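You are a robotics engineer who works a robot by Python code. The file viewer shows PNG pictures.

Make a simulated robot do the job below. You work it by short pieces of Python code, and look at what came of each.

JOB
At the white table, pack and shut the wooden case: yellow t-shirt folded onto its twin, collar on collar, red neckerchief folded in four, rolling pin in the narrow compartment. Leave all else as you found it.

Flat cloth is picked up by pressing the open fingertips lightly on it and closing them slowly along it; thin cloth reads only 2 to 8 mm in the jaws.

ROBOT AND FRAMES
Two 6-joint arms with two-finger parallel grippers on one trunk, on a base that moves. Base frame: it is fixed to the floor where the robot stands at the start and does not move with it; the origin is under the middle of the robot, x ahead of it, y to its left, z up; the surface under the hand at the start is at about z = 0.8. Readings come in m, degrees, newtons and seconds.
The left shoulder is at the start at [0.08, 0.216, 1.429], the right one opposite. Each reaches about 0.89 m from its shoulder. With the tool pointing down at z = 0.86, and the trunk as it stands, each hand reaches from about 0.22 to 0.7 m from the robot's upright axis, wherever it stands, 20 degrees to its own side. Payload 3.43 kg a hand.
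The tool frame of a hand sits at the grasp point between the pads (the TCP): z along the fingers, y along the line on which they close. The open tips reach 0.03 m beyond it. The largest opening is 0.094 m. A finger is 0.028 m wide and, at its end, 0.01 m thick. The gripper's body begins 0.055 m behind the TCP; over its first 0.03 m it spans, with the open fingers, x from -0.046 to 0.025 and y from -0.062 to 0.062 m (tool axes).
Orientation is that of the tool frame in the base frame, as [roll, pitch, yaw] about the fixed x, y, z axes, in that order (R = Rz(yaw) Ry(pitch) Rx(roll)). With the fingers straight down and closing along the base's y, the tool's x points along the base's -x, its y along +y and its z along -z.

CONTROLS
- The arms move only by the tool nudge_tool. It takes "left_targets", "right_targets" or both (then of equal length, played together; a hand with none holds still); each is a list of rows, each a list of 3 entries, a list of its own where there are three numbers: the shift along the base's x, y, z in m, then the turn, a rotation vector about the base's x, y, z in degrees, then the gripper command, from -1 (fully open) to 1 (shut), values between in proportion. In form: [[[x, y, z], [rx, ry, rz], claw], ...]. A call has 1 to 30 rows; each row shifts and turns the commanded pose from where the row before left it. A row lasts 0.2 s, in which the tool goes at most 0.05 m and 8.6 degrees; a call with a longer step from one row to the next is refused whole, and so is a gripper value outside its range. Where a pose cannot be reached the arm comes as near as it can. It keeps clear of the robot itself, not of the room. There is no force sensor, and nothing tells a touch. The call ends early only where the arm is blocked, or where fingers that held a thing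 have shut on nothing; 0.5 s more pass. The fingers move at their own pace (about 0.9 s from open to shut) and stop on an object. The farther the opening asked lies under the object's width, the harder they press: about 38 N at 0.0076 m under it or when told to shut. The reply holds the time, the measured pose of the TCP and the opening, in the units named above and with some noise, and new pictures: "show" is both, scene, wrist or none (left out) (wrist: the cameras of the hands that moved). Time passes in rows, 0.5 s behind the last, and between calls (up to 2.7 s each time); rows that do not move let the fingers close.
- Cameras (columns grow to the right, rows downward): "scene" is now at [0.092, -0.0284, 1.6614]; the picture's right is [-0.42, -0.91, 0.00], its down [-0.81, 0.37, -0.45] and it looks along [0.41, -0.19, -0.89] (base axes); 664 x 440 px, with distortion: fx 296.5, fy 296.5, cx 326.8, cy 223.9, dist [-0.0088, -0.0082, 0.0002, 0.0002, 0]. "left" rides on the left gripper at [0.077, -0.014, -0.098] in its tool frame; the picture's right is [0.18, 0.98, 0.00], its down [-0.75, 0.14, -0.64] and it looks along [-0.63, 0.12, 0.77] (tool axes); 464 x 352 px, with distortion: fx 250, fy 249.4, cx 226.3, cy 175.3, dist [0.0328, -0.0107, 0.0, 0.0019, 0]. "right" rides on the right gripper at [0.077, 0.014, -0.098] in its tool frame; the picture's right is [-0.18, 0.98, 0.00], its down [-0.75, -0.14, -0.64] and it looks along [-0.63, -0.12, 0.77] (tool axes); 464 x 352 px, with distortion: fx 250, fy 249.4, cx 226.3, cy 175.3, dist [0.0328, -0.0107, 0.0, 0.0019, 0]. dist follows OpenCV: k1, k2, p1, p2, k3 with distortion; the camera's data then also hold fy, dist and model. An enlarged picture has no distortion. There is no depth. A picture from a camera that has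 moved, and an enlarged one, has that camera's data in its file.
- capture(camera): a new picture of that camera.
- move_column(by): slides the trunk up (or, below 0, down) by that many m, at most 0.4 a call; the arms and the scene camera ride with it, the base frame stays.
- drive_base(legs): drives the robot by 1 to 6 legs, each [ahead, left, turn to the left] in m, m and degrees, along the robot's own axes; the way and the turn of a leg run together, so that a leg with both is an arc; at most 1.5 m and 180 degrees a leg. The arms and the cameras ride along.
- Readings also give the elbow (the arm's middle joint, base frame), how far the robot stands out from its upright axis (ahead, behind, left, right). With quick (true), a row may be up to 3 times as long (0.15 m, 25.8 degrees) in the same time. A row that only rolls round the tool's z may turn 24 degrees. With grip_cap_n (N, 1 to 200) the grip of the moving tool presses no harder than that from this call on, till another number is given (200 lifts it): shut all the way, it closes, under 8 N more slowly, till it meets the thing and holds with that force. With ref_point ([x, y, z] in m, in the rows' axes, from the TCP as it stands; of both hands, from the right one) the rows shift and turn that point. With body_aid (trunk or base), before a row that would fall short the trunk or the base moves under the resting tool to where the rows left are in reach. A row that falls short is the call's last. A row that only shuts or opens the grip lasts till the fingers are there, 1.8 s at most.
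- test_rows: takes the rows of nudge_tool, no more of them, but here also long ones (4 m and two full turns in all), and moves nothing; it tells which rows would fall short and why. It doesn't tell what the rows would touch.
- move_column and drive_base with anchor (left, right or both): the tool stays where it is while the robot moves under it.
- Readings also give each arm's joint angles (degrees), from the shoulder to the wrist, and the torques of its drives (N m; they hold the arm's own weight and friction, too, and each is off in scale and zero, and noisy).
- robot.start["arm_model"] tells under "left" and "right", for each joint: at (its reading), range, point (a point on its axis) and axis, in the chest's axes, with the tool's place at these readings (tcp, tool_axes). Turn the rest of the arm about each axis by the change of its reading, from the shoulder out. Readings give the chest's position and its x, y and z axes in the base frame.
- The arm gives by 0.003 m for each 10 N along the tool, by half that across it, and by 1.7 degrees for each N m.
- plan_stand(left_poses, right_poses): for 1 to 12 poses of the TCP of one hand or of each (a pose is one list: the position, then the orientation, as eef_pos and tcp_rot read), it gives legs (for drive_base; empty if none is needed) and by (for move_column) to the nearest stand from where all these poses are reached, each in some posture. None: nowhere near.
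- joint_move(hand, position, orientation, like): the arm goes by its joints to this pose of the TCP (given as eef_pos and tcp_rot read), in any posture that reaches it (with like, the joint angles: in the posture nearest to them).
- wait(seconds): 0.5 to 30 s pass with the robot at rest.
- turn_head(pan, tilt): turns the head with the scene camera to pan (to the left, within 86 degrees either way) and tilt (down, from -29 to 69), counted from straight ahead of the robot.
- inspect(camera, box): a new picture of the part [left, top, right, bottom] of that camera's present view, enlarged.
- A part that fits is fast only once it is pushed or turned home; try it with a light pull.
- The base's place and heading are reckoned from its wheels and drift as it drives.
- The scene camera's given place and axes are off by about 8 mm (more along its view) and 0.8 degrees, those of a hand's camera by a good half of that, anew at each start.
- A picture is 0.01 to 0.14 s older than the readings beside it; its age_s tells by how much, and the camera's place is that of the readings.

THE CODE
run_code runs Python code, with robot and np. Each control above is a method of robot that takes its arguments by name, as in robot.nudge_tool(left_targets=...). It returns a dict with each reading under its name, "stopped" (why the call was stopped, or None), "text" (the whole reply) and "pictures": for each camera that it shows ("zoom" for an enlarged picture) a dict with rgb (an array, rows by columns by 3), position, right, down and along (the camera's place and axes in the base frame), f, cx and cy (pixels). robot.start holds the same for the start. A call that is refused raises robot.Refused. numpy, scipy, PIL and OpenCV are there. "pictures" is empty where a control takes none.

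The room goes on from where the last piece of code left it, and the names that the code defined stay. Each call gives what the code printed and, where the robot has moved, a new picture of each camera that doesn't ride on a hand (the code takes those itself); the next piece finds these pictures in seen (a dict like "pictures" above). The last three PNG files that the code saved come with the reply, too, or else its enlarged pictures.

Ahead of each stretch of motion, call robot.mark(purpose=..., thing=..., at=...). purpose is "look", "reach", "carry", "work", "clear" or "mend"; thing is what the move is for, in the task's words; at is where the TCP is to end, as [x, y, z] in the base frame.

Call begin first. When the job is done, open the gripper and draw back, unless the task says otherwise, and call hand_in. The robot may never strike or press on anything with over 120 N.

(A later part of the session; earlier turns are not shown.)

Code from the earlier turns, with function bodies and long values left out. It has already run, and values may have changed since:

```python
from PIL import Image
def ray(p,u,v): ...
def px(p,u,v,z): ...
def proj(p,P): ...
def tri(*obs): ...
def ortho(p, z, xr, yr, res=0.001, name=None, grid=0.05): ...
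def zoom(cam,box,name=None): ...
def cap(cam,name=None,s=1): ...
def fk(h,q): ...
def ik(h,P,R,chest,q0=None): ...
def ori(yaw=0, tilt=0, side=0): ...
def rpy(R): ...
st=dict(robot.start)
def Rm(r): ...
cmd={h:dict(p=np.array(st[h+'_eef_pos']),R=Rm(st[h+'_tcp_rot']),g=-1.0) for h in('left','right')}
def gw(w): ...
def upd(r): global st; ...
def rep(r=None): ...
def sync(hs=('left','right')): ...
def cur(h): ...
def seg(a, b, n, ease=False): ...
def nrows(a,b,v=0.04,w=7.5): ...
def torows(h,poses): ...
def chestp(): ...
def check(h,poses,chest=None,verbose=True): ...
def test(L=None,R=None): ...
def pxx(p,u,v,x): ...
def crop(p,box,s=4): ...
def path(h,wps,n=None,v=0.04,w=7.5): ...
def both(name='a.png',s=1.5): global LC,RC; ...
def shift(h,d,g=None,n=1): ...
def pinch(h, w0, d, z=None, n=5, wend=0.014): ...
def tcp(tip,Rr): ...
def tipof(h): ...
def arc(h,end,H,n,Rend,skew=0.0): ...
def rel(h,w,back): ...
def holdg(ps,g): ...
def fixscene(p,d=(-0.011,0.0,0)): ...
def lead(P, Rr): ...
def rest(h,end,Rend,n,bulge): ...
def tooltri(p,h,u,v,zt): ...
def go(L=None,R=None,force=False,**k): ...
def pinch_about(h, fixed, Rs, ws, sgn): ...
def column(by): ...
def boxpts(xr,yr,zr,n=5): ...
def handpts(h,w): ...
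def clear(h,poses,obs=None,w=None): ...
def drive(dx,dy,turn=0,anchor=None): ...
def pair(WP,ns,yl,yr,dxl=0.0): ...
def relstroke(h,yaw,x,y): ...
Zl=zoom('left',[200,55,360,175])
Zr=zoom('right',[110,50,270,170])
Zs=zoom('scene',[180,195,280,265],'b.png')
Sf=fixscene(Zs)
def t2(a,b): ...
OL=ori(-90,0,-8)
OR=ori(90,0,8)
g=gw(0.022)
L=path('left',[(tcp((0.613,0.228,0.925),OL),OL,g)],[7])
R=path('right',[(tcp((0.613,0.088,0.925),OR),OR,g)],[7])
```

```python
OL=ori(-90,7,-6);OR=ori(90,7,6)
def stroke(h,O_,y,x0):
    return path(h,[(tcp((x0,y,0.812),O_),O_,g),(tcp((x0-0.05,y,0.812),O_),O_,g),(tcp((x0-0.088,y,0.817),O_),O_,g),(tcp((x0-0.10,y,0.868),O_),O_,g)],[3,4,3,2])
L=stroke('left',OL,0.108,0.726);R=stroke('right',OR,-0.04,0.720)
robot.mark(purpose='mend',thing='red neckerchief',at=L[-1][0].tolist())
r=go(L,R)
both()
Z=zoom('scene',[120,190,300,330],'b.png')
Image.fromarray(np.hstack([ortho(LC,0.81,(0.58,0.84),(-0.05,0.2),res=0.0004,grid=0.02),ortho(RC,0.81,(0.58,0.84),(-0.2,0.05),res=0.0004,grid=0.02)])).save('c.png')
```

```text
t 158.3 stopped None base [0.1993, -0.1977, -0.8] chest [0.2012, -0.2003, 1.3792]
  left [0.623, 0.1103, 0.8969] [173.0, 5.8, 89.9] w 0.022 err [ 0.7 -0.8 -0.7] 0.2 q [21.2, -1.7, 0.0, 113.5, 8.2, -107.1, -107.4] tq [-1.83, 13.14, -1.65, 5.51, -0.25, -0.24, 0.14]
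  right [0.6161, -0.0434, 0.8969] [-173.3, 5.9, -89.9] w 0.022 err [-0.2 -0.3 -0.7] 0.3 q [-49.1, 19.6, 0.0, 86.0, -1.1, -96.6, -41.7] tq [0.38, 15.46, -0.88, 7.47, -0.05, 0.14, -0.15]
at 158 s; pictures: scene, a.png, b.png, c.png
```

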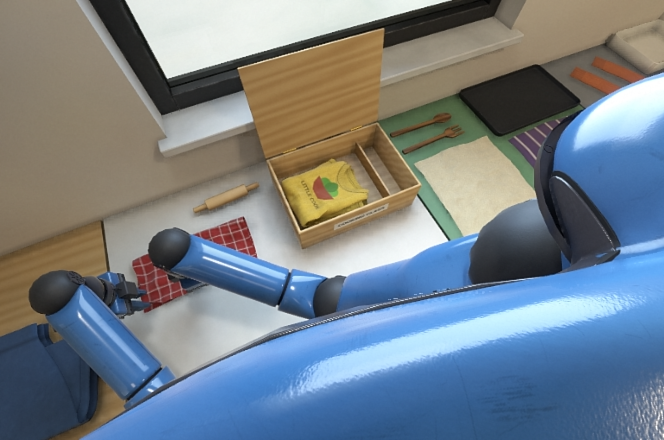

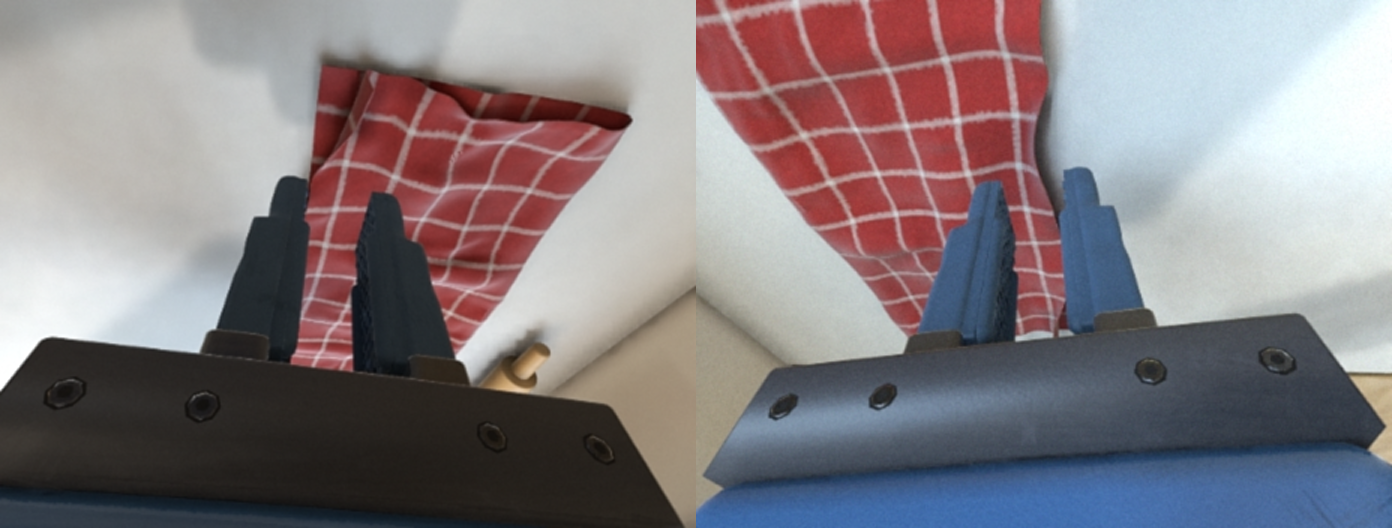

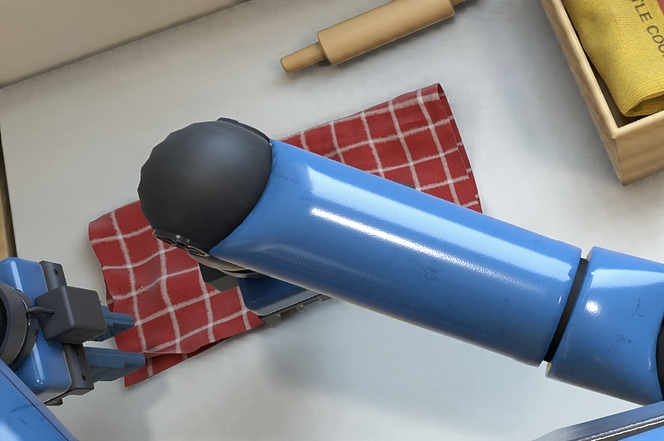

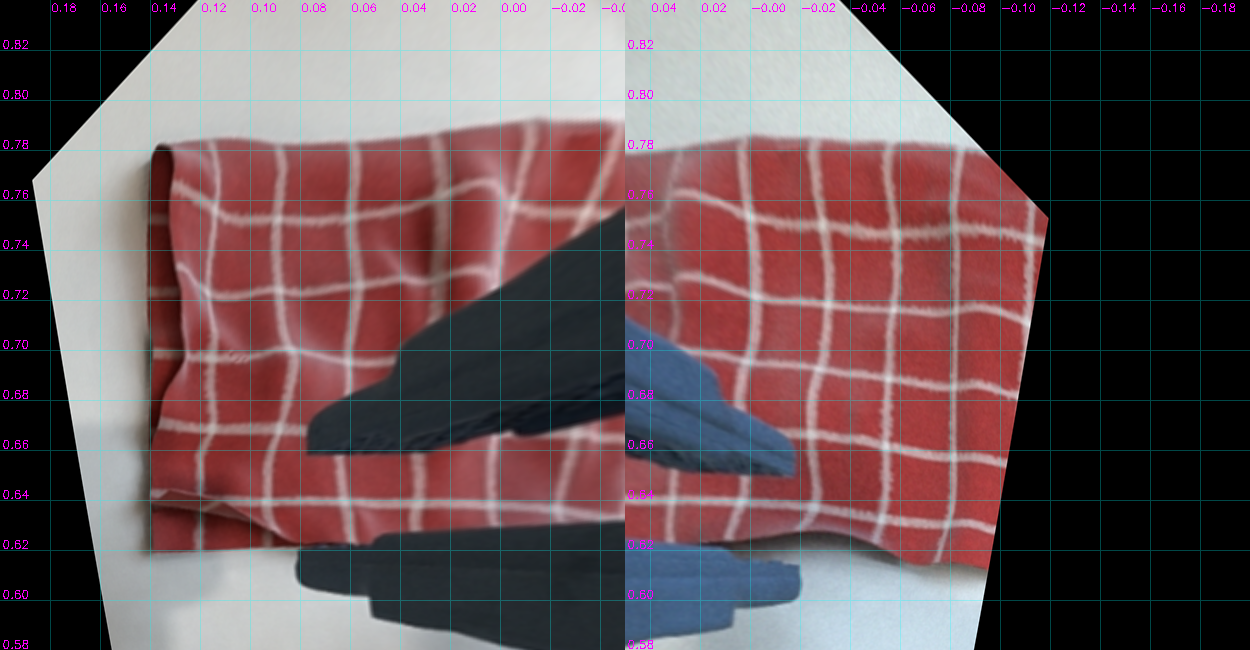

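```python
T12=ori(0,12);g=gw(0.042)
robot.mark(purpose='reach',thing='red neckerchief',at=[0.696,-0.025,0.832])
R=holdg(path('right',[(tcp((0.702,-0.025,0.85),T12),T12,g)],[12]),g)
L=path('left',[(tcp((0.63,0.22,0.92),ori(-80,18)),ori(-80,18),gw(0.022)),(tcp((0.60,0.30,0.95),ori(-70,25)),ori(-70,25),gw(0.022))],[4,4])
r=go(L,R)
both()
Z=zoom('scene',[120,190,300,330],'b.png')
ortho(RC,0.81,(0.58,0.84),(-0.22,0.18),res=0.0004,grid=0.02,name='c.png');
```

```text
t 161.3 stopped None base [0.1993, -0.1977, -0.8] chest [0.2015, -0.2003, 1.3791]
  left [0.5876, 0.2988, 0.9765] [156.2, 8.2, 108.2] w 0.022 err [ 0.3 -1.2 -0.7] 0.2 q [53.6, 5.3, 0.0, 117.5, 20.5, -105.8, -114.2] tq [-1.35, 15.19, -0.85, 5.28, 0.22, 0.06, 0.07]
  right [0.6958, -0.0252, 0.8791] [-179.8, 11.9, -179.9] w 0.0418 err [ 0.  -0.2 -0.2] 0.2 q [-47.1, 32.0, 0.0, 62.6, -8.7, -86.4, 46.1] tq [-0.19, 18.92, -0.79, 7.41, -0.22, 0.21, -0.13]
at 161 s; pictures: scene, a.png, b.png, c.png
```

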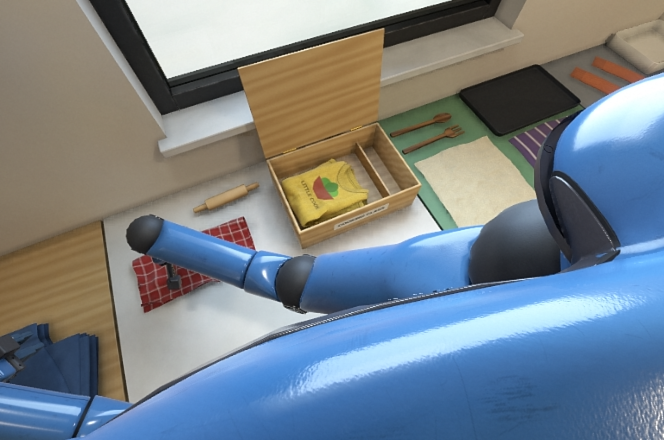

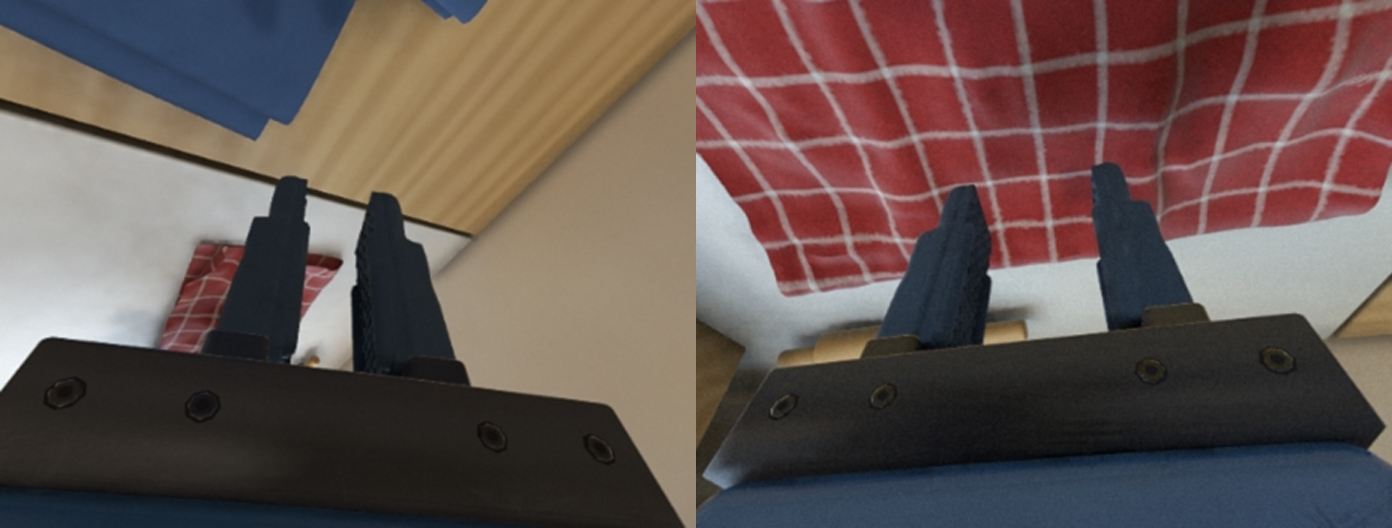

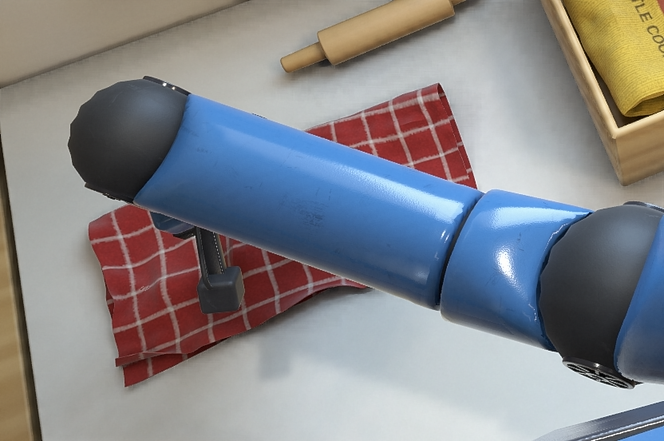

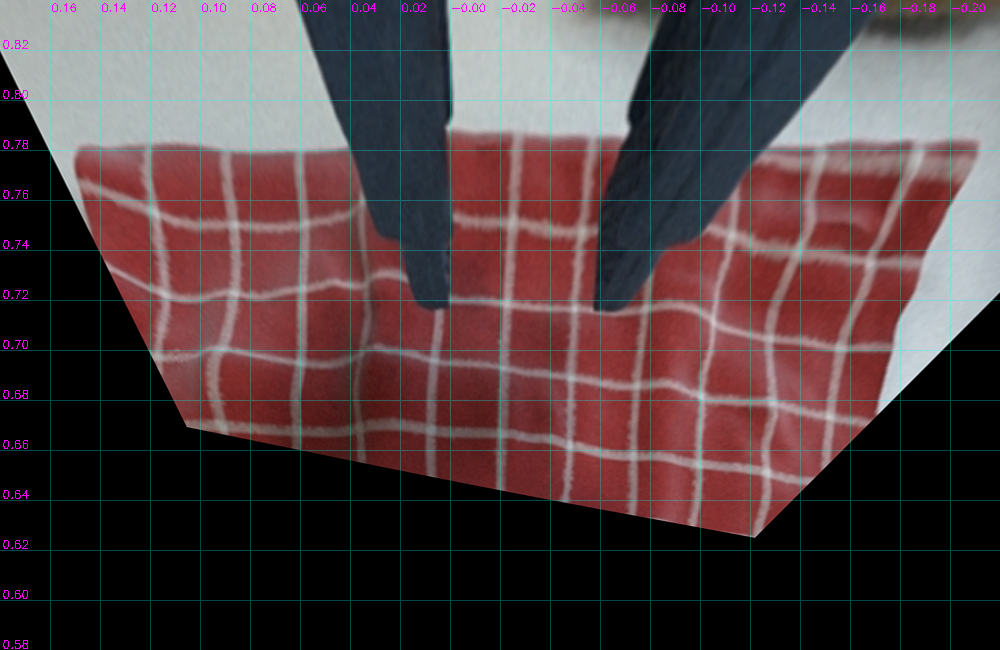

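```python
R=path('right',[(tcp((0.703,-0.022,0.818),T12),T12,g),(tcp((0.703,-0.022,0.8025),T12),T12,g)],[2,2])
r=go(None,R)
e=st['right_eef_pos'][2]-cmd['right']['p'][2]
if 0.001<e<0.005:
    r=go(None,pinch('right',0.042,[0,0,0]))
both()
Z=zoom('scene',[120,190,300,330],'b.png')
```

```text
t 162.5 stopped None base [0.1993, -0.1977, -0.8] chest [0.2007, -0.2006, 1.3793]
  left [0.587, 0.2987, 0.9768] [156.2, 8.2, 108.2] w 0.022 err [-0.3 -1.3 -0.4] 0.2 q [53.6, 5.3, 0.0, 117.5, 20.5, -105.8, -114.3] tq [-1.51, 14.63, -1.94, 5.02, 0.08, 0.05, 0.1]
  right [0.6966, -0.0215, 0.8339] [-180.0, 12.0, -179.9] w 0.0418 err [-0.2  0.5  2.1] 0.1 q [-47.3, 33.9, 0.0, 51.0, -8.9, -76.7, 47.8] tq [0.68, 16.72, -0.84, 5.66, -0.02, 0.14, -0.16]
t 170.5 stopped None base [0.1993, -0.1977, -0.8] chest [0.2008, -0.2003, 1.3792]
  left [0.5871, 0.2988, 0.9767] [156.2, 8.3, 108.2] w 0.022 err [-0.2 -1.2 -0.5] 0.1 q [53.6, 5.3, 0.0, 117.5, 20.5, -105.8, -114.3] tq [-2.01, 15.08, -2.02, 6.22, 0.14, 0.02, 0.11]
  right [0.6971, -0.0212, 0.834] [-179.9, 12.1, -179.8] w 0.005 err [0.3 0.8 2.2] 0.2 q [-47.3, 34.0, 0.0, 50.9, -9.1, -76.7, 47.7] tq [0.64, 16.3, -0.94, 5.96, -0.16, 0.04, -0.16]
at 171 s; pictures: scene, a.png, b.png
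```

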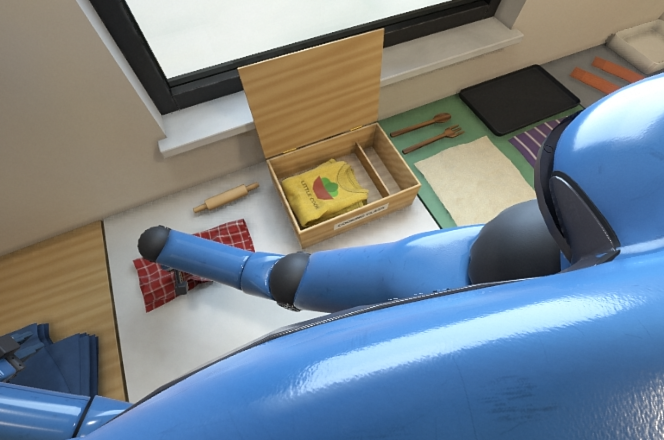

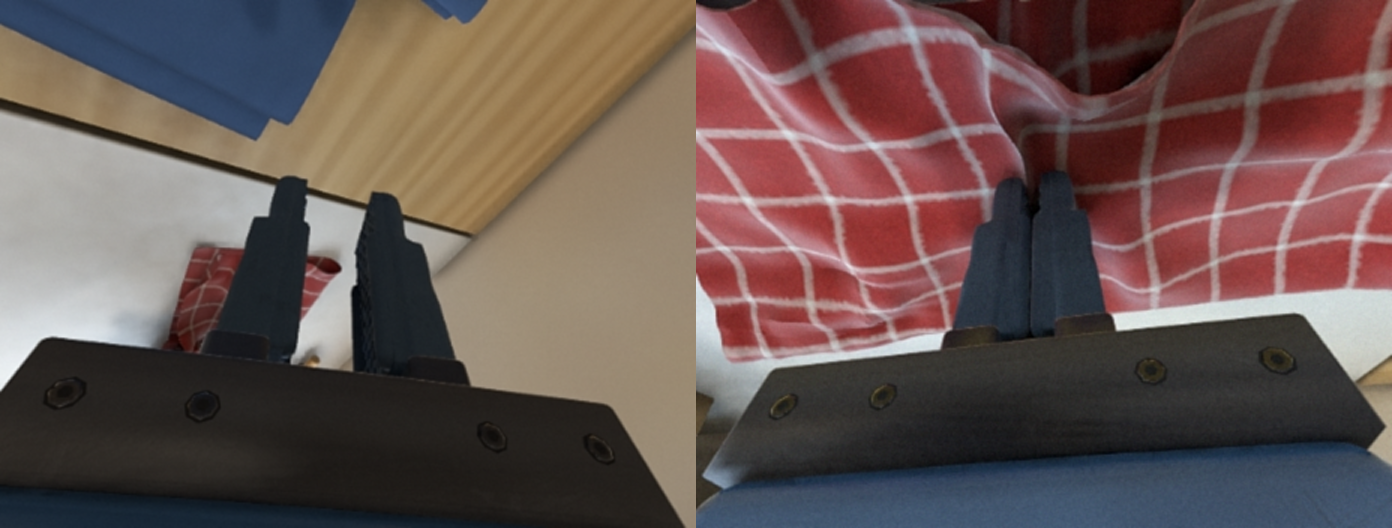

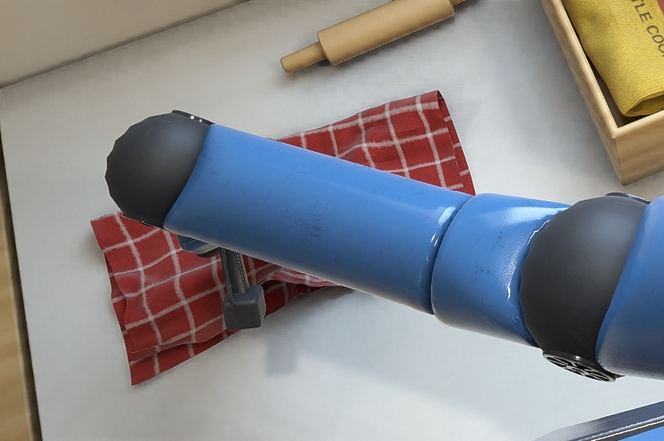

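```python
robot.mark(purpose='work',thing='red neckerchief',at=[0.71,-0.12,1.02])
column(0.11)
R=path('right',[(tcp((0.706,-0.03,0.975),T12),T12,1.0),(tcp((0.715,-0.10,1.0),T12),T12,1.0)],[3,3])
r=go(None,R)
both()
Z=zoom('scene',[160,170,320,300],'b.png')
```

```text
t 172.4 stopped None base [0.1993, -0.1977, -0.8] chest [0.2016, -0.2001, 1.489]
  left [0.5874, 0.299, 1.0857] [156.2, 8.3, 108.2] w 0.022 err [ 0.1 -1.  -1.5] 0.1 q [53.6, 5.2, 0.0, 117.4, 20.5, -105.8, -114.3] tq [-1.27, 16.36, -2.2, 5.85, 0.29, 0.01, 0.05]
  right [0.6966, -0.0219, 0.9412] [-179.8, 12.1, -179.8] w 0.0018 err [-0.2  0.1 -0.6] 0.3 q [-47.3, 33.8, 0.0, 50.7, -9.1, -76.4, 47.8] tq [0.25, 18.28, -0.81, 7.78, -0.19, 0.03, -0.19]
t 174.8 stopped None base [0.1993, -0.1977, -0.8] chest [0.2015, -0.2003, 1.489]
  left [0.5875, 0.2989, 1.0864] [156.2, 8.2, 108.2] w 0.022 err [ 0.2 -1.1 -0.8] 0.2 q [53.6, 5.2, 0.0, 117.5, 20.5, -105.8, -114.3] tq [-1.33, 15.62, -2.3, 6.04, 0.09, -0.05, 0.19]
  right [0.7089, -0.1008, 1.0285] [-179.8, 12.1, -179.8] w 0.0018 err [ 0.1 -0.8 -0.8] 0.3 q [-40.1, 24.8, 0.0, 81.5, -7.8, -96.9, 37.5] tq [0.5, 16.6, -0.83, 7.32, -0.17, 0.25, -0.16]
at 175 s; pictures: scene, a.png, b.png
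```

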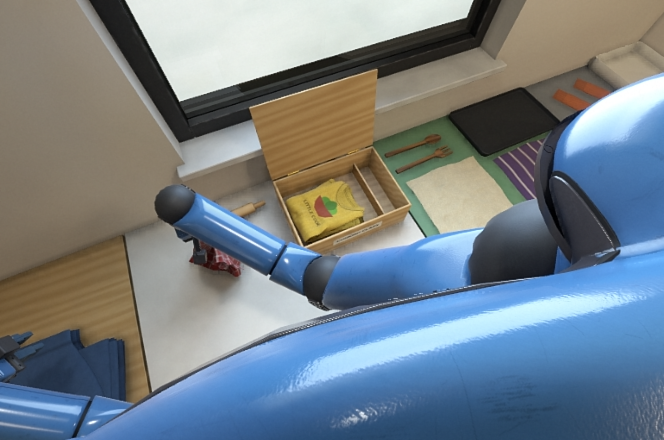

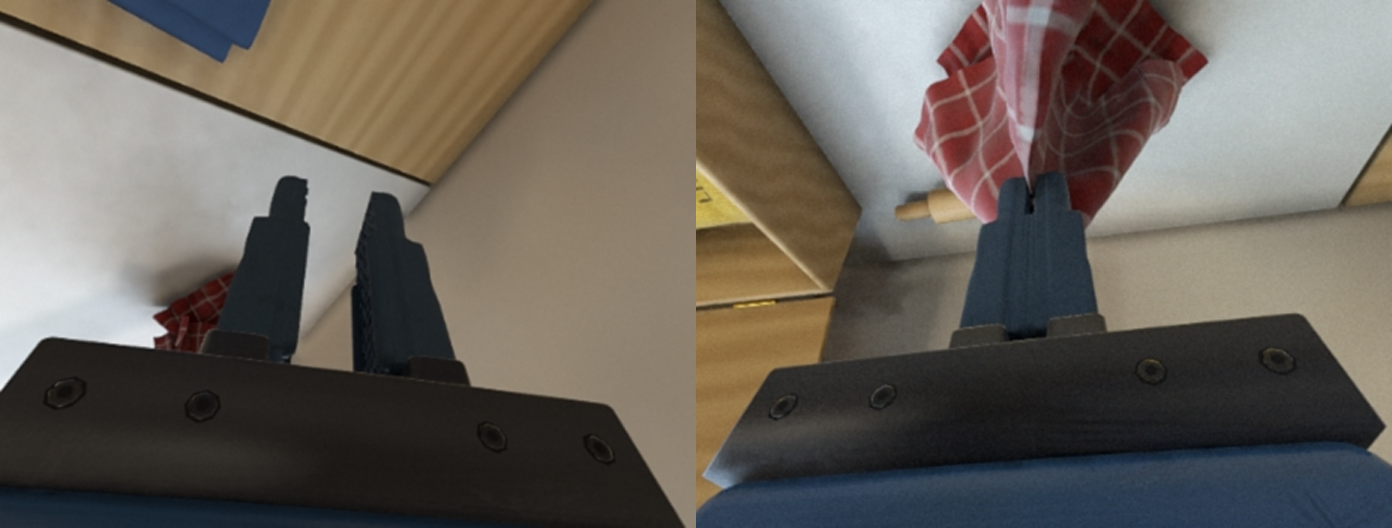

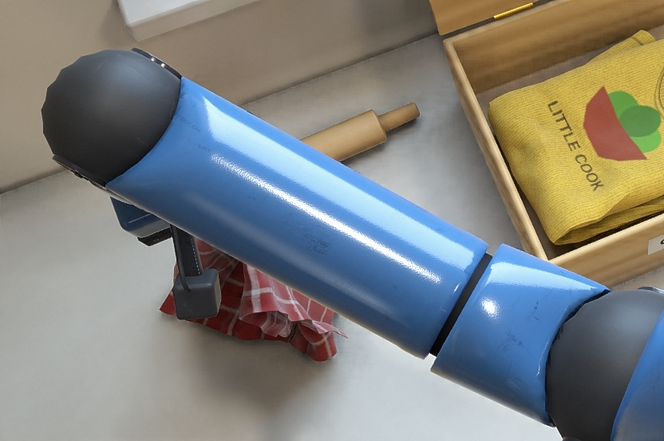

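```python
Zr=zoom('right',[130,0,370,180],'a.png')
Zl=zoom('left',[80,160,190,245],'b.png')
Zs=zoom('scene',[180,225,260,290],'c.png')
for z in (0.805,0.83,0.86): print(z,px(RC,(1207-696)/1.5,62/1.5,z).round(3),px(fixscene(Z),161,309,z).round(3),px(LC,153/1.5,316/1.5,z).round(3),'|',px(RC,(938-696)/1.5,62/1.5,z).round(3),px(fixscene(Z),325,360,z).round(3))
```

```text
0.805 [0.772 0.032 0.805] [0.772 0.034 0.805] [ 0.648 -0.133  0.805] | [ 0.732 -0.172  0.805] [ 0.655 -0.094  0.805]
0.83 [0.759 0.022 0.83 ] [0.759 0.026 0.83 ] [ 0.638 -0.098  0.83 ] | [ 0.722 -0.165  0.83 ] [ 0.645 -0.097  0.83 ]
0.86 [0.743 0.01  0.86 ] [0.743 0.018 0.86 ] [ 0.627 -0.056  0.86 ] | [ 0.71  -0.156  0.86 ] [ 0.633 -0.102  0.86 ]
at 175 s; pictures: a.png, b.png, c.png
```

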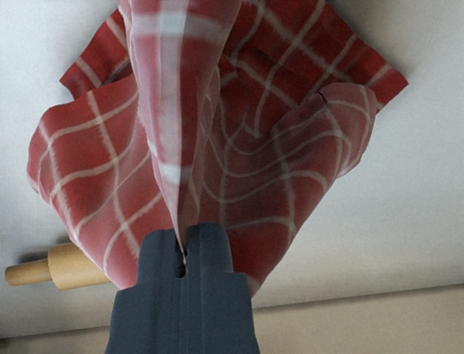

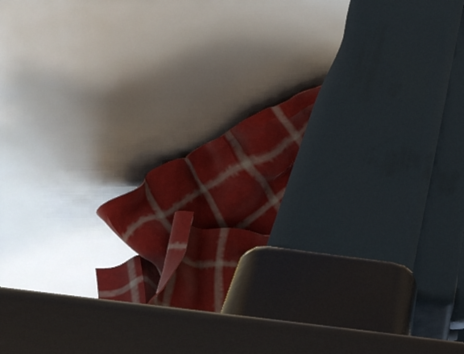

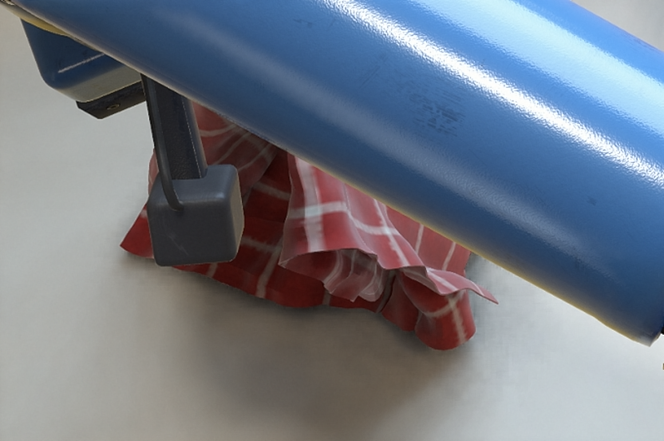

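```python
robot.mark(purpose='mend',thing='red neckerchief',at=[0.415,-0.04,0.86])
R=path('right',[(tcp((0.655,-0.165,0.935),T12),T12,1.0)],[4])
r=go(None,R)
drive(-0.23,0.125)
both()
Z=zoom('scene',[160,150,380,330],'b.png')
```

```text
t 176.8 stopped None base [0.1993, -0.1977, -0.8] chest [0.2014, -0.2002, 1.489]
  left [0.5874, 0.2991, 1.0864] [156.2, 8.2, 108.2] w 0.022 err [ 0.1 -0.9 -0.8] 0.2 q [53.6, 5.3, 0.0, 117.5, 20.5, -105.8, -114.3] tq [-1.18, 14.65, -1.44, 5.65, 0.22, 0.04, 0.22]
  right [0.649, -0.1654, 0.9633] [-179.8, 12.1, -179.8] w 0.0018 err [ 0.2 -0.4 -1. ] 0.3 q [-38.4, 9.3, 0.0, 92.1, -7.5, -91.8, 36.5] tq [0.33, 12.58, -0.83, 7.45, -0.14, 0.05, -0.15]
t 179.7 stopped None base [-0.0299, -0.0741, -1.1] chest [-0.0291, -0.0746, 1.489]
  left [0.3592, 0.4229, 1.0865] [156.2, 8.3, 107.9] w 0.022 err [0. 0. 0.] 0.0 q [53.6, 5.3, 0.0, 117.5, 20.5, -105.9, -114.3] tq [-1.26, 15.7, -1.32, 5.55, 0.26, 0.05, 0.19]
  right [0.4192, -0.0417, 0.9638] [-179.8, 12.1, 180.0] w 0.0018 err [0. 0. 0.] 0.0 q [-38.4, 9.3, 0.0, 92.1, -7.5, -91.9, 36.5] tq [0.3, 12.09, -0.83, 7.79, -0.2, 0.18, -0.15]
at 180 s; pictures: scene, a.png, b.png
```

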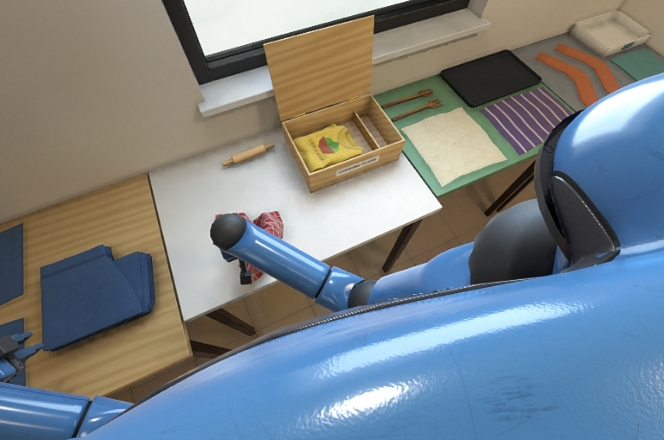

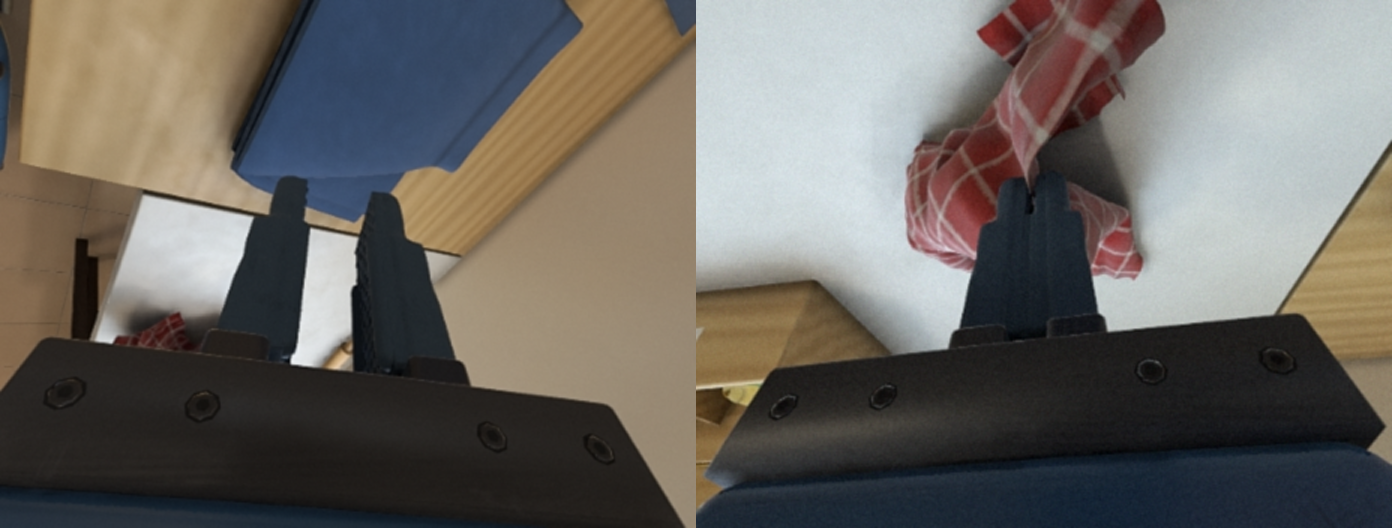

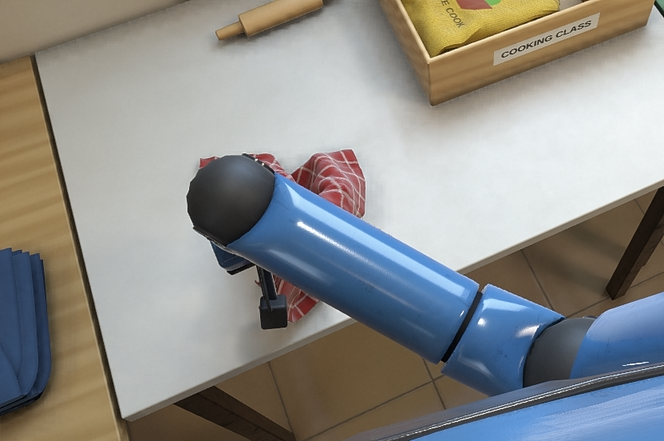

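```python
Zf=fixscene(Z)
print(px(Zf,201,158,0.805),px(Zf,353,150,0.805),px(RC,(1140-696)/1.5,277/1.5,0.805),'case',px(Zf,432,103,0.801))
robot.mark(purpose='mend',thing='red neckerchief',at=[0.56,-0.16,0.92])
column(-0.09)
sync(); cmd['right']['g']=1.0; cmd['left']['g']=gw(0.022)
g=gw(0.036)
p,Rr,_=cur('right')
R=[(p,Rr,g)]+seg((p,Rr,g),(p+[0.005,-0.01,0.04],Rr,g),2)
R+=seg(R[-1],(tcp((0.55,-0.17,0.895),ori(55,5)),ori(55,5),g),8)
L=holdg(path('left',[(tcp((0.60,0.09,0.895),ori(-85,5)),ori(-85,5),g)],[11]),g)
r=go(L,R)
both()
Z=zoom('scene',[190,185,320,300],'b.png')
ortho(fixscene(Z),0.806,(0.36,0.74),(-0.24,0.14),res=0.0004,grid=0.02,name='c.png');
```

```text
[0.67517711 0.02796384 0.805     ] [ 0.59178962 -0.1749593   0.805     ] [0.67175292 0.03264878 0.805     ] case [ 0.61809284 -0.31289429  0.801     ]
t 181.6 stopped None base [-0.0297, -0.0742, -1.1] chest [-0.028, -0.0753, 1.3994]
  left [0.3605, 0.4226, 0.9974] [156.2, 8.2, 107.9] w 0.022 err [ 1.3 -0.3  0.9] 0.1 q [53.6, 5.3, 0.0, 117.5, 20.5, -105.9, -114.2] tq [-1.87, 14.19, -1.97, 5.63, 0.05, 0.1, 0.11]
  right [0.4202, -0.0425, 0.8738] [-179.8, 12.1, 180.0] w 0.0018 err [ 1.  -0.8  0. ] 0.0 q [-38.4, 9.3, 0.0, 92.1, -7.4, -91.8, 36.5] tq [0.42, 11.95, -0.8, 7.47, -0.16, 0.24, -0.11]
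t 184.5 stopped None base [-0.0298, -0.0742, -1.1] chest [-0.0287, -0.0746, 1.3995]
  left [0.5955, 0.0904, 0.9248] [175.0, 0.5, 95.0] w 0.0356 err [-1.9  0.4 -0.1] 0.1 q [-4.3, 28.6, 0.0, 73.3, -0.5, -97.1, -79.7] tq [-1.18, 24.21, -1.83, 6.23, -0.21, -0.05, 0.13]
  right [0.5468, -0.1699, 0.9249] [-176.2, 3.0, -124.7] w 0.0356 err [-0.6  0.1  0. ] 0.4 q [-15.2, 23.9, 0.0, 81.0, -0.9, -100.1, -41.3] tq [0.08, 15.82, -0.8, 7.84, -0.12, 0.13, -0.11]
at 185 s; pictures: scene, a.png, b.png, c.png
```

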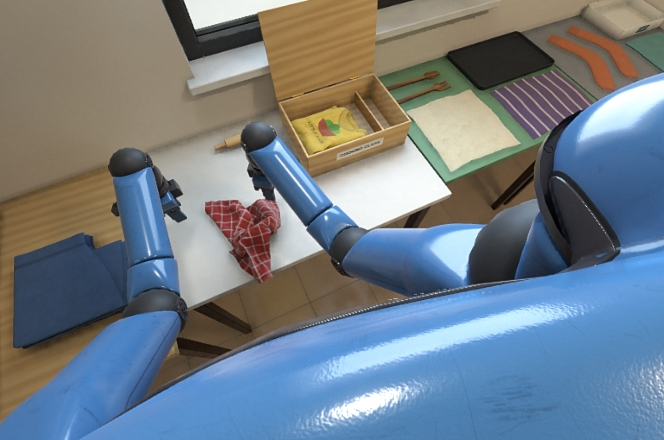

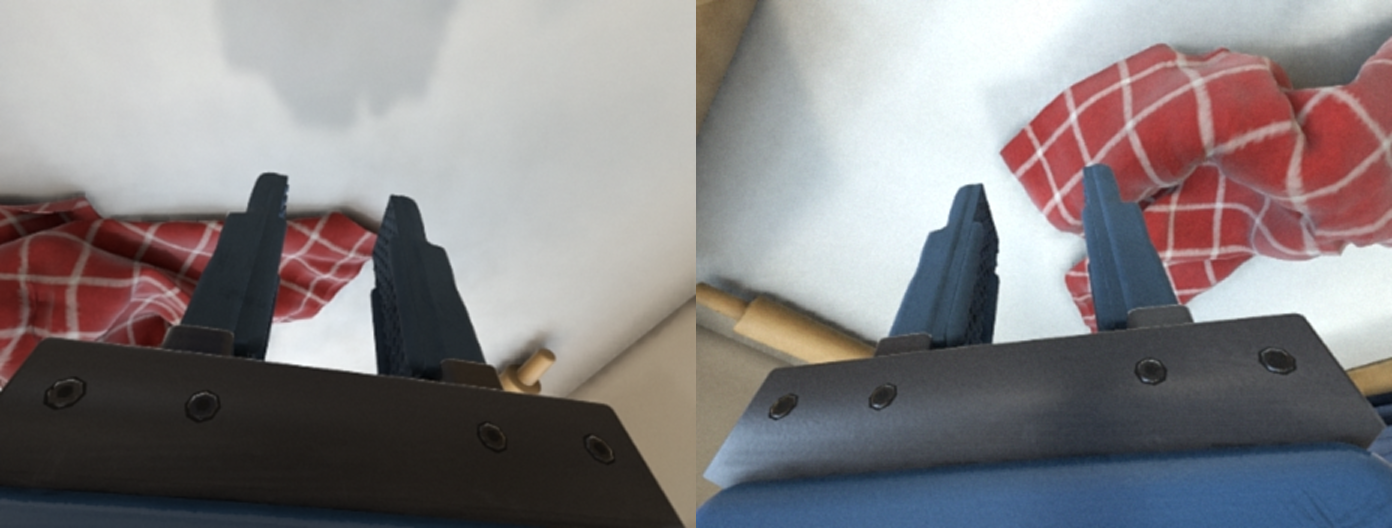

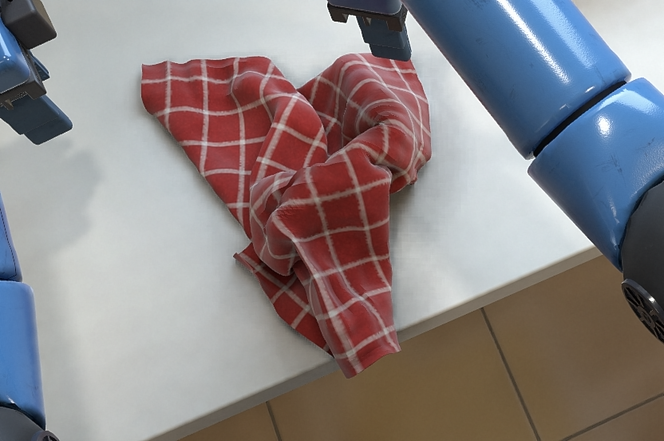

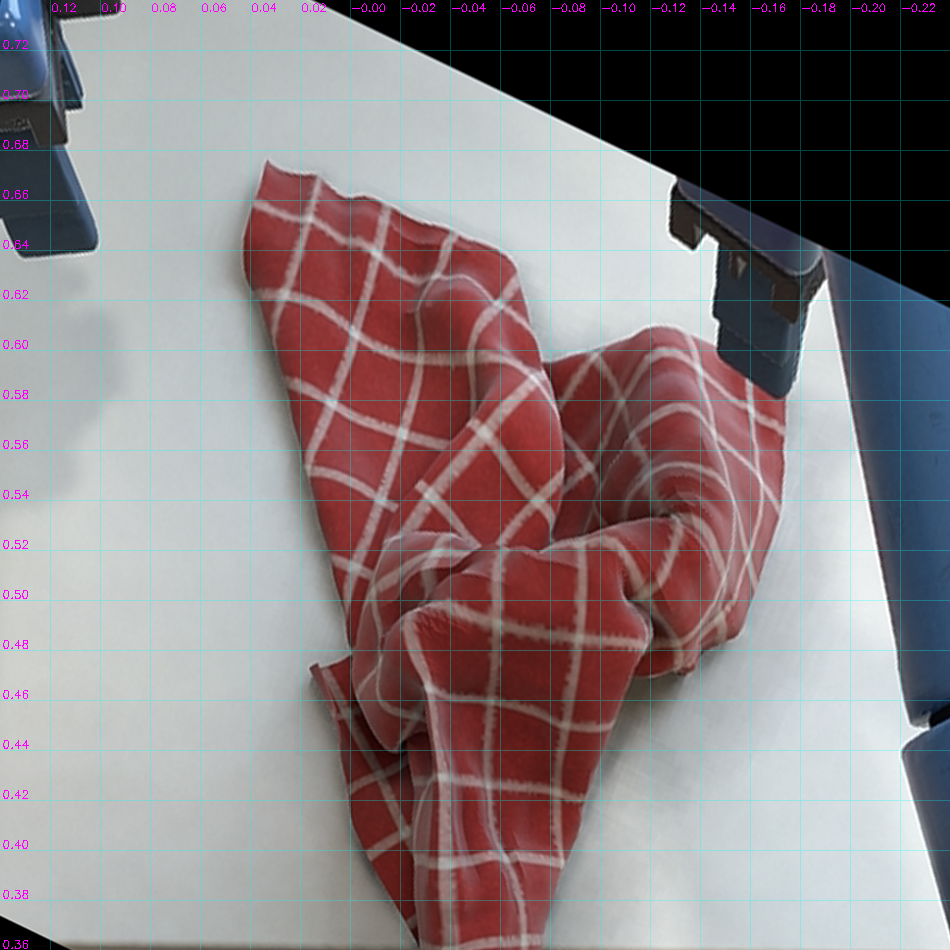

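```python
Image.fromarray(np.hstack([ortho(LC,0.804,(0.54,0.72),(-0.06,0.10),res=0.0003,grid=0.02),ortho(RC,0.804,(0.48,0.66),(-0.24,-0.08),res=0.0003,grid=0.02)])).save('c.png')
```

```text
Traceback (most recent call last):
  File "code86", line 2, in <module>
    Image.fromarray(np.hstack([ortho(LC,0.804,(0.54,0.72),(-0.06,0.10),res=0.0003,grid=0.02),ortho(RC,0.804,(0.48,0.66),(-0.24,-0.08),res=0.0003,grid=0.02)])).save('c.png')
                    ~~~~~~~~~^^^^^^^^^^^^^^^^^^^^^^^^^^^^^^^^^^^^^^^^^^^^^^^^^^^^^^^^^^^^^^^^^^^^^^^^^^^^^^^^^^^^^^^^^^^^^^^^^^^^^^^^^^^^^^^^^^^^^^^^^^^^^^^^
ValueError: all the input array dimensions except for the concatenation axis must match exactly, but along dimension 0, the array at index 0 has size 600 and the array at index 1 has size 601
at 185 s; pictures: none, as the robot has not moved
```

```python
def hs(*ims):
    h=min(i.shape[0] for i in ims);return np.hstack([i[:h] for i in ims])
Image.fromarray(hs(ortho(LC,0.804,(0.54,0.72),(-0.06,0.10),res=0.0003,grid=0.02),ortho(RC,0.804,(0.48,0.66),(-0.24,-0.08),res=0.0003,grid=0.02))).save('c.png')
```

```text
at 185 s; pictures: c.png
```

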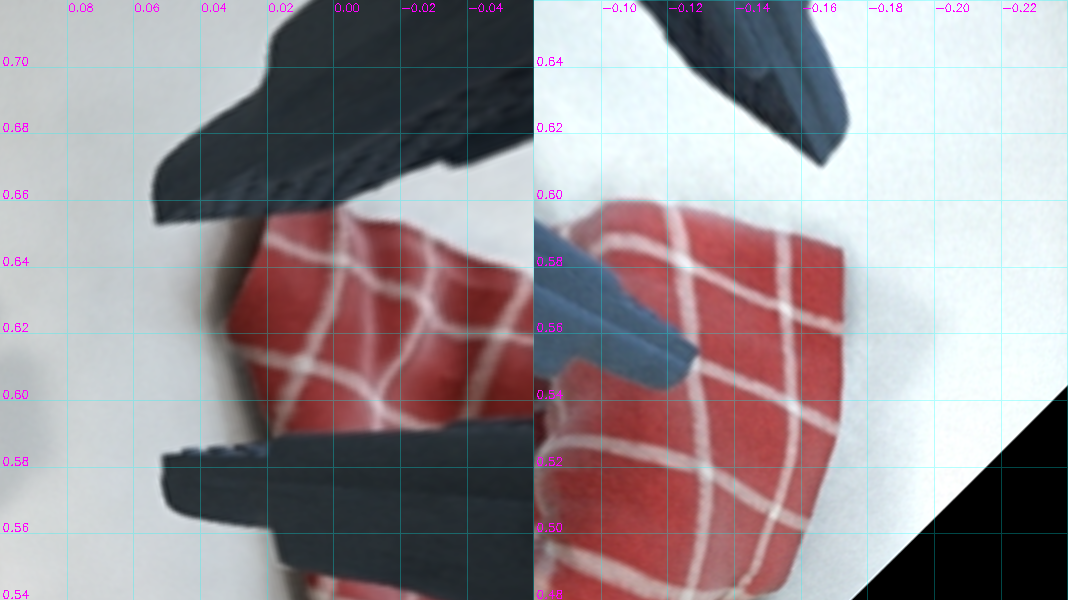

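```python
TL=ori(-106);TR=ori(86);g=gw(0.036)
PL=np.array([0.641,0.026]);PR=np.array([0.566,-0.160])
robot.mark(purpose='mend',thing='red neckerchief',at=[0.626,0.03,0.83])
L=path('left',[(tcp((*PL,0.905),TL),TL,g)],[5]);R=path('right',[(tcp((*PR,0.905),TR),TR,g)],[5])
r=go(L,R)
column(-0.065)
L=path('left',[(tcp((*PL,0.812),TL),TL,g),(tcp((*PL,0.7993),TL),TL,g)],[2,2]);R=path('right',[(tcp((*PR,0.812),TR),TR,g),(tcp((*PR,0.7993),TR),TR,g)],[2,2])
r=go(L,R)
both()
```

```text
t 186.8 stopped None base [-0.0297, -0.0743, -1.1] chest [-0.0276, -0.0755, 1.3994]
  left [0.6399, 0.0261, 0.9338] [-179.8, -0.1, 74.0] w 0.0356 err [-1.1  0.1 -1.2] 0.2 q [-9.9, 43.4, 0.0, 49.2, -0.1, -92.7, -95.1] tq [-1.34, 29.75, -1.49, 5.99, -0.25, -0.28, 0.09]
  right [0.5654, -0.1596, 0.9349] [179.7, 0.0, -94.1] w 0.0356 err [-0.6  0.4 -0.1] 0.3 q [-15.5, 30.7, 0.0, 71.9, 0.0, -102.9, -71.5] tq [0.25, 17.71, -0.9, 7.74, -0.02, -0.14, -0.12]
t 188.1 stopped None base [-0.0297, -0.0743, -1.1] chest [-0.0278, -0.0754, 1.3336]
  left [0.6399, 0.0268, 0.8691] [-179.9, -0.1, 74.0] w 0.0356 err [-1.1  0.8 -0.9] 0.1 q [-9.8, 43.4, 0.0, 49.5, -0.1, -92.9, -95.2] tq [-1.85, 29.95, -1.8, 5.76, -0.2, -0.18, 0.08]
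  right [0.5656, -0.1592, 0.8704] [179.8, 0.0, -94.1] w 0.0356 err [-0.4  0.8  0.4] 0.2 q [-15.5, 30.8, 0.0, 72.0, 0.0, -103.0, -71.5] tq [0.4, 17.53, -0.78, 7.34, -0.03, 0.03, -0.15]
t 189.3 stopped None base [-0.0297, -0.0743, -1.1] chest [-0.0297, -0.0755, 1.3339]
  left [0.64, 0.0268, 0.8313] [-179.9, -0.1, 74.0] w 0.0356 err [-1.   0.8  2. ] 0.1 q [-9.8, 45.5, 0.0, 38.3, -0.1, -84.0, -95.2] tq [-1.36, 26.08, -1.83, 4.02, -0.18, -0.24, 0.09]
  right [0.5644, -0.1591, 0.8318] [-180.0, 0.0, -94.1] w 0.036 err [-1.6  0.9  2.5] 0.1 q [-15.5, 30.3, 0.0, 65.7, 0.0, -96.0, -71.4] tq [0.44, 15.49, -0.74, 6.51, -0.01, -0.21, -0.17]
at 189 s; pictures: scene, a.png
```

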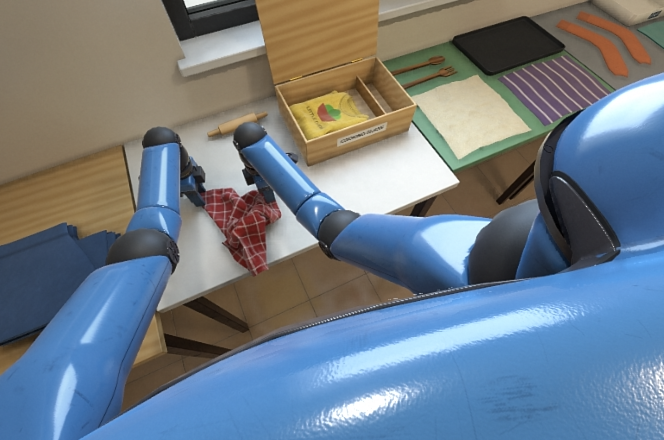

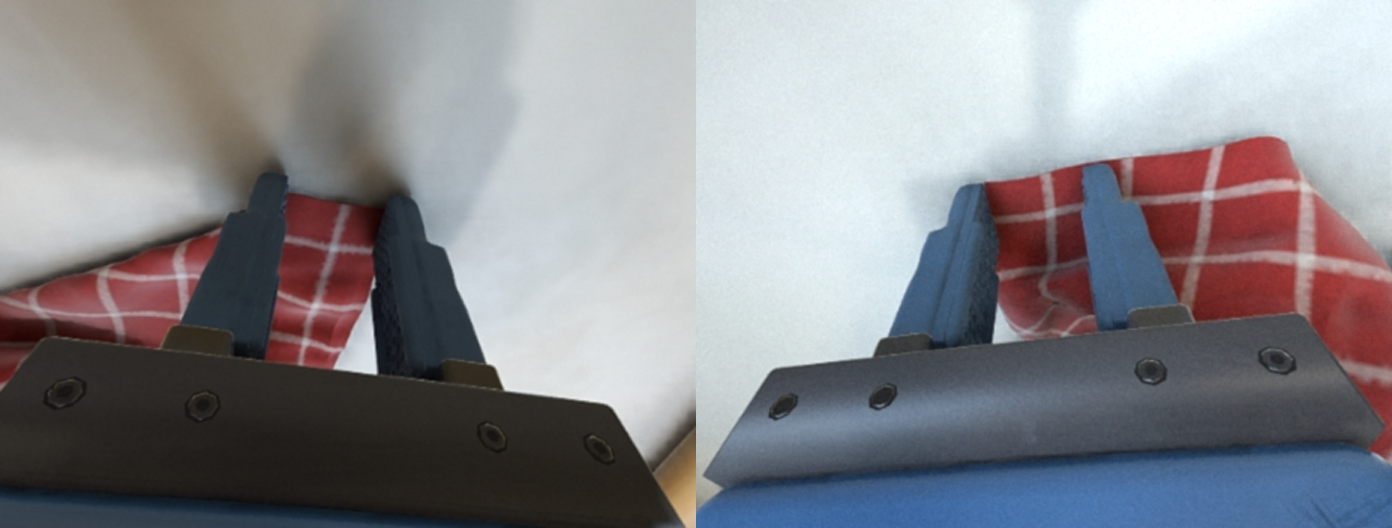

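```python
r=go(pinch('left',0.036,-TL[:,1],n=4),pinch('right',0.036,TR[:,1],n=4))
both()
assert st['left_width']>0.001 and st['right_width']>0.001
robot.mark(purpose='work',thing='red neckerchief',at=[0.34,0.07,1.13])
column(0.165)
both('b.png')
```

```text
t 191.3 stopped None base [-0.0298, -0.0743, -1.1] chest [-0.029, -0.0755, 1.3337]
  left [0.6256, 0.031, 0.8314] [179.6, 0.2, 73.8] w 0.0018 err [-0.5  0.7  2.1] 0.5 q [-9.5, 40.3, 0.0, 48.2, 0.2, -88.2, -95.5] tq [-1.13, 24.53, -1.54, 3.88, -0.4, -0.55, 0.18]
  right [0.5496, -0.1581, 0.8321] [-179.8, 0.2, -94.1] w 0.0018 err [-0.9  0.8  2.8] 0.3 q [-16.0, 27.4, 0.0, 70.7, 0.1, -97.8, -70.9] tq [0.48, 14.53, -0.83, 6.12, -0.07, 0.01, -0.16]
t 193.8 stopped None base [-0.0298, -0.0743, -1.1] chest [-0.0273, -0.0754, 1.4994]
  left [0.6251, 0.0319, 0.9927] [179.8, 0.1, 73.9] w 0.0018 err [-1.   1.6 -1.6] 0.2 q [-9.5, 40.1, 0.0, 47.9, 0.1, -87.8, -95.6] tq [-1.24, 28.82, -1.87, 6.17, -0.39, -0.28, 0.15]
  right [0.5501, -0.1579, 0.993] [-179.9, 0.1, -94.1] w 0.0018 err [-0.4  1.  -1.3] 0.2 q [-16.1, 27.3, 0.0, 70.0, 0.0, -97.2, -70.9] tq [0.52, 17.56, -0.8, 7.83, -0.02, -0.18, -0.17]
at 194 s; pictures: scene, a.png, b.png
```

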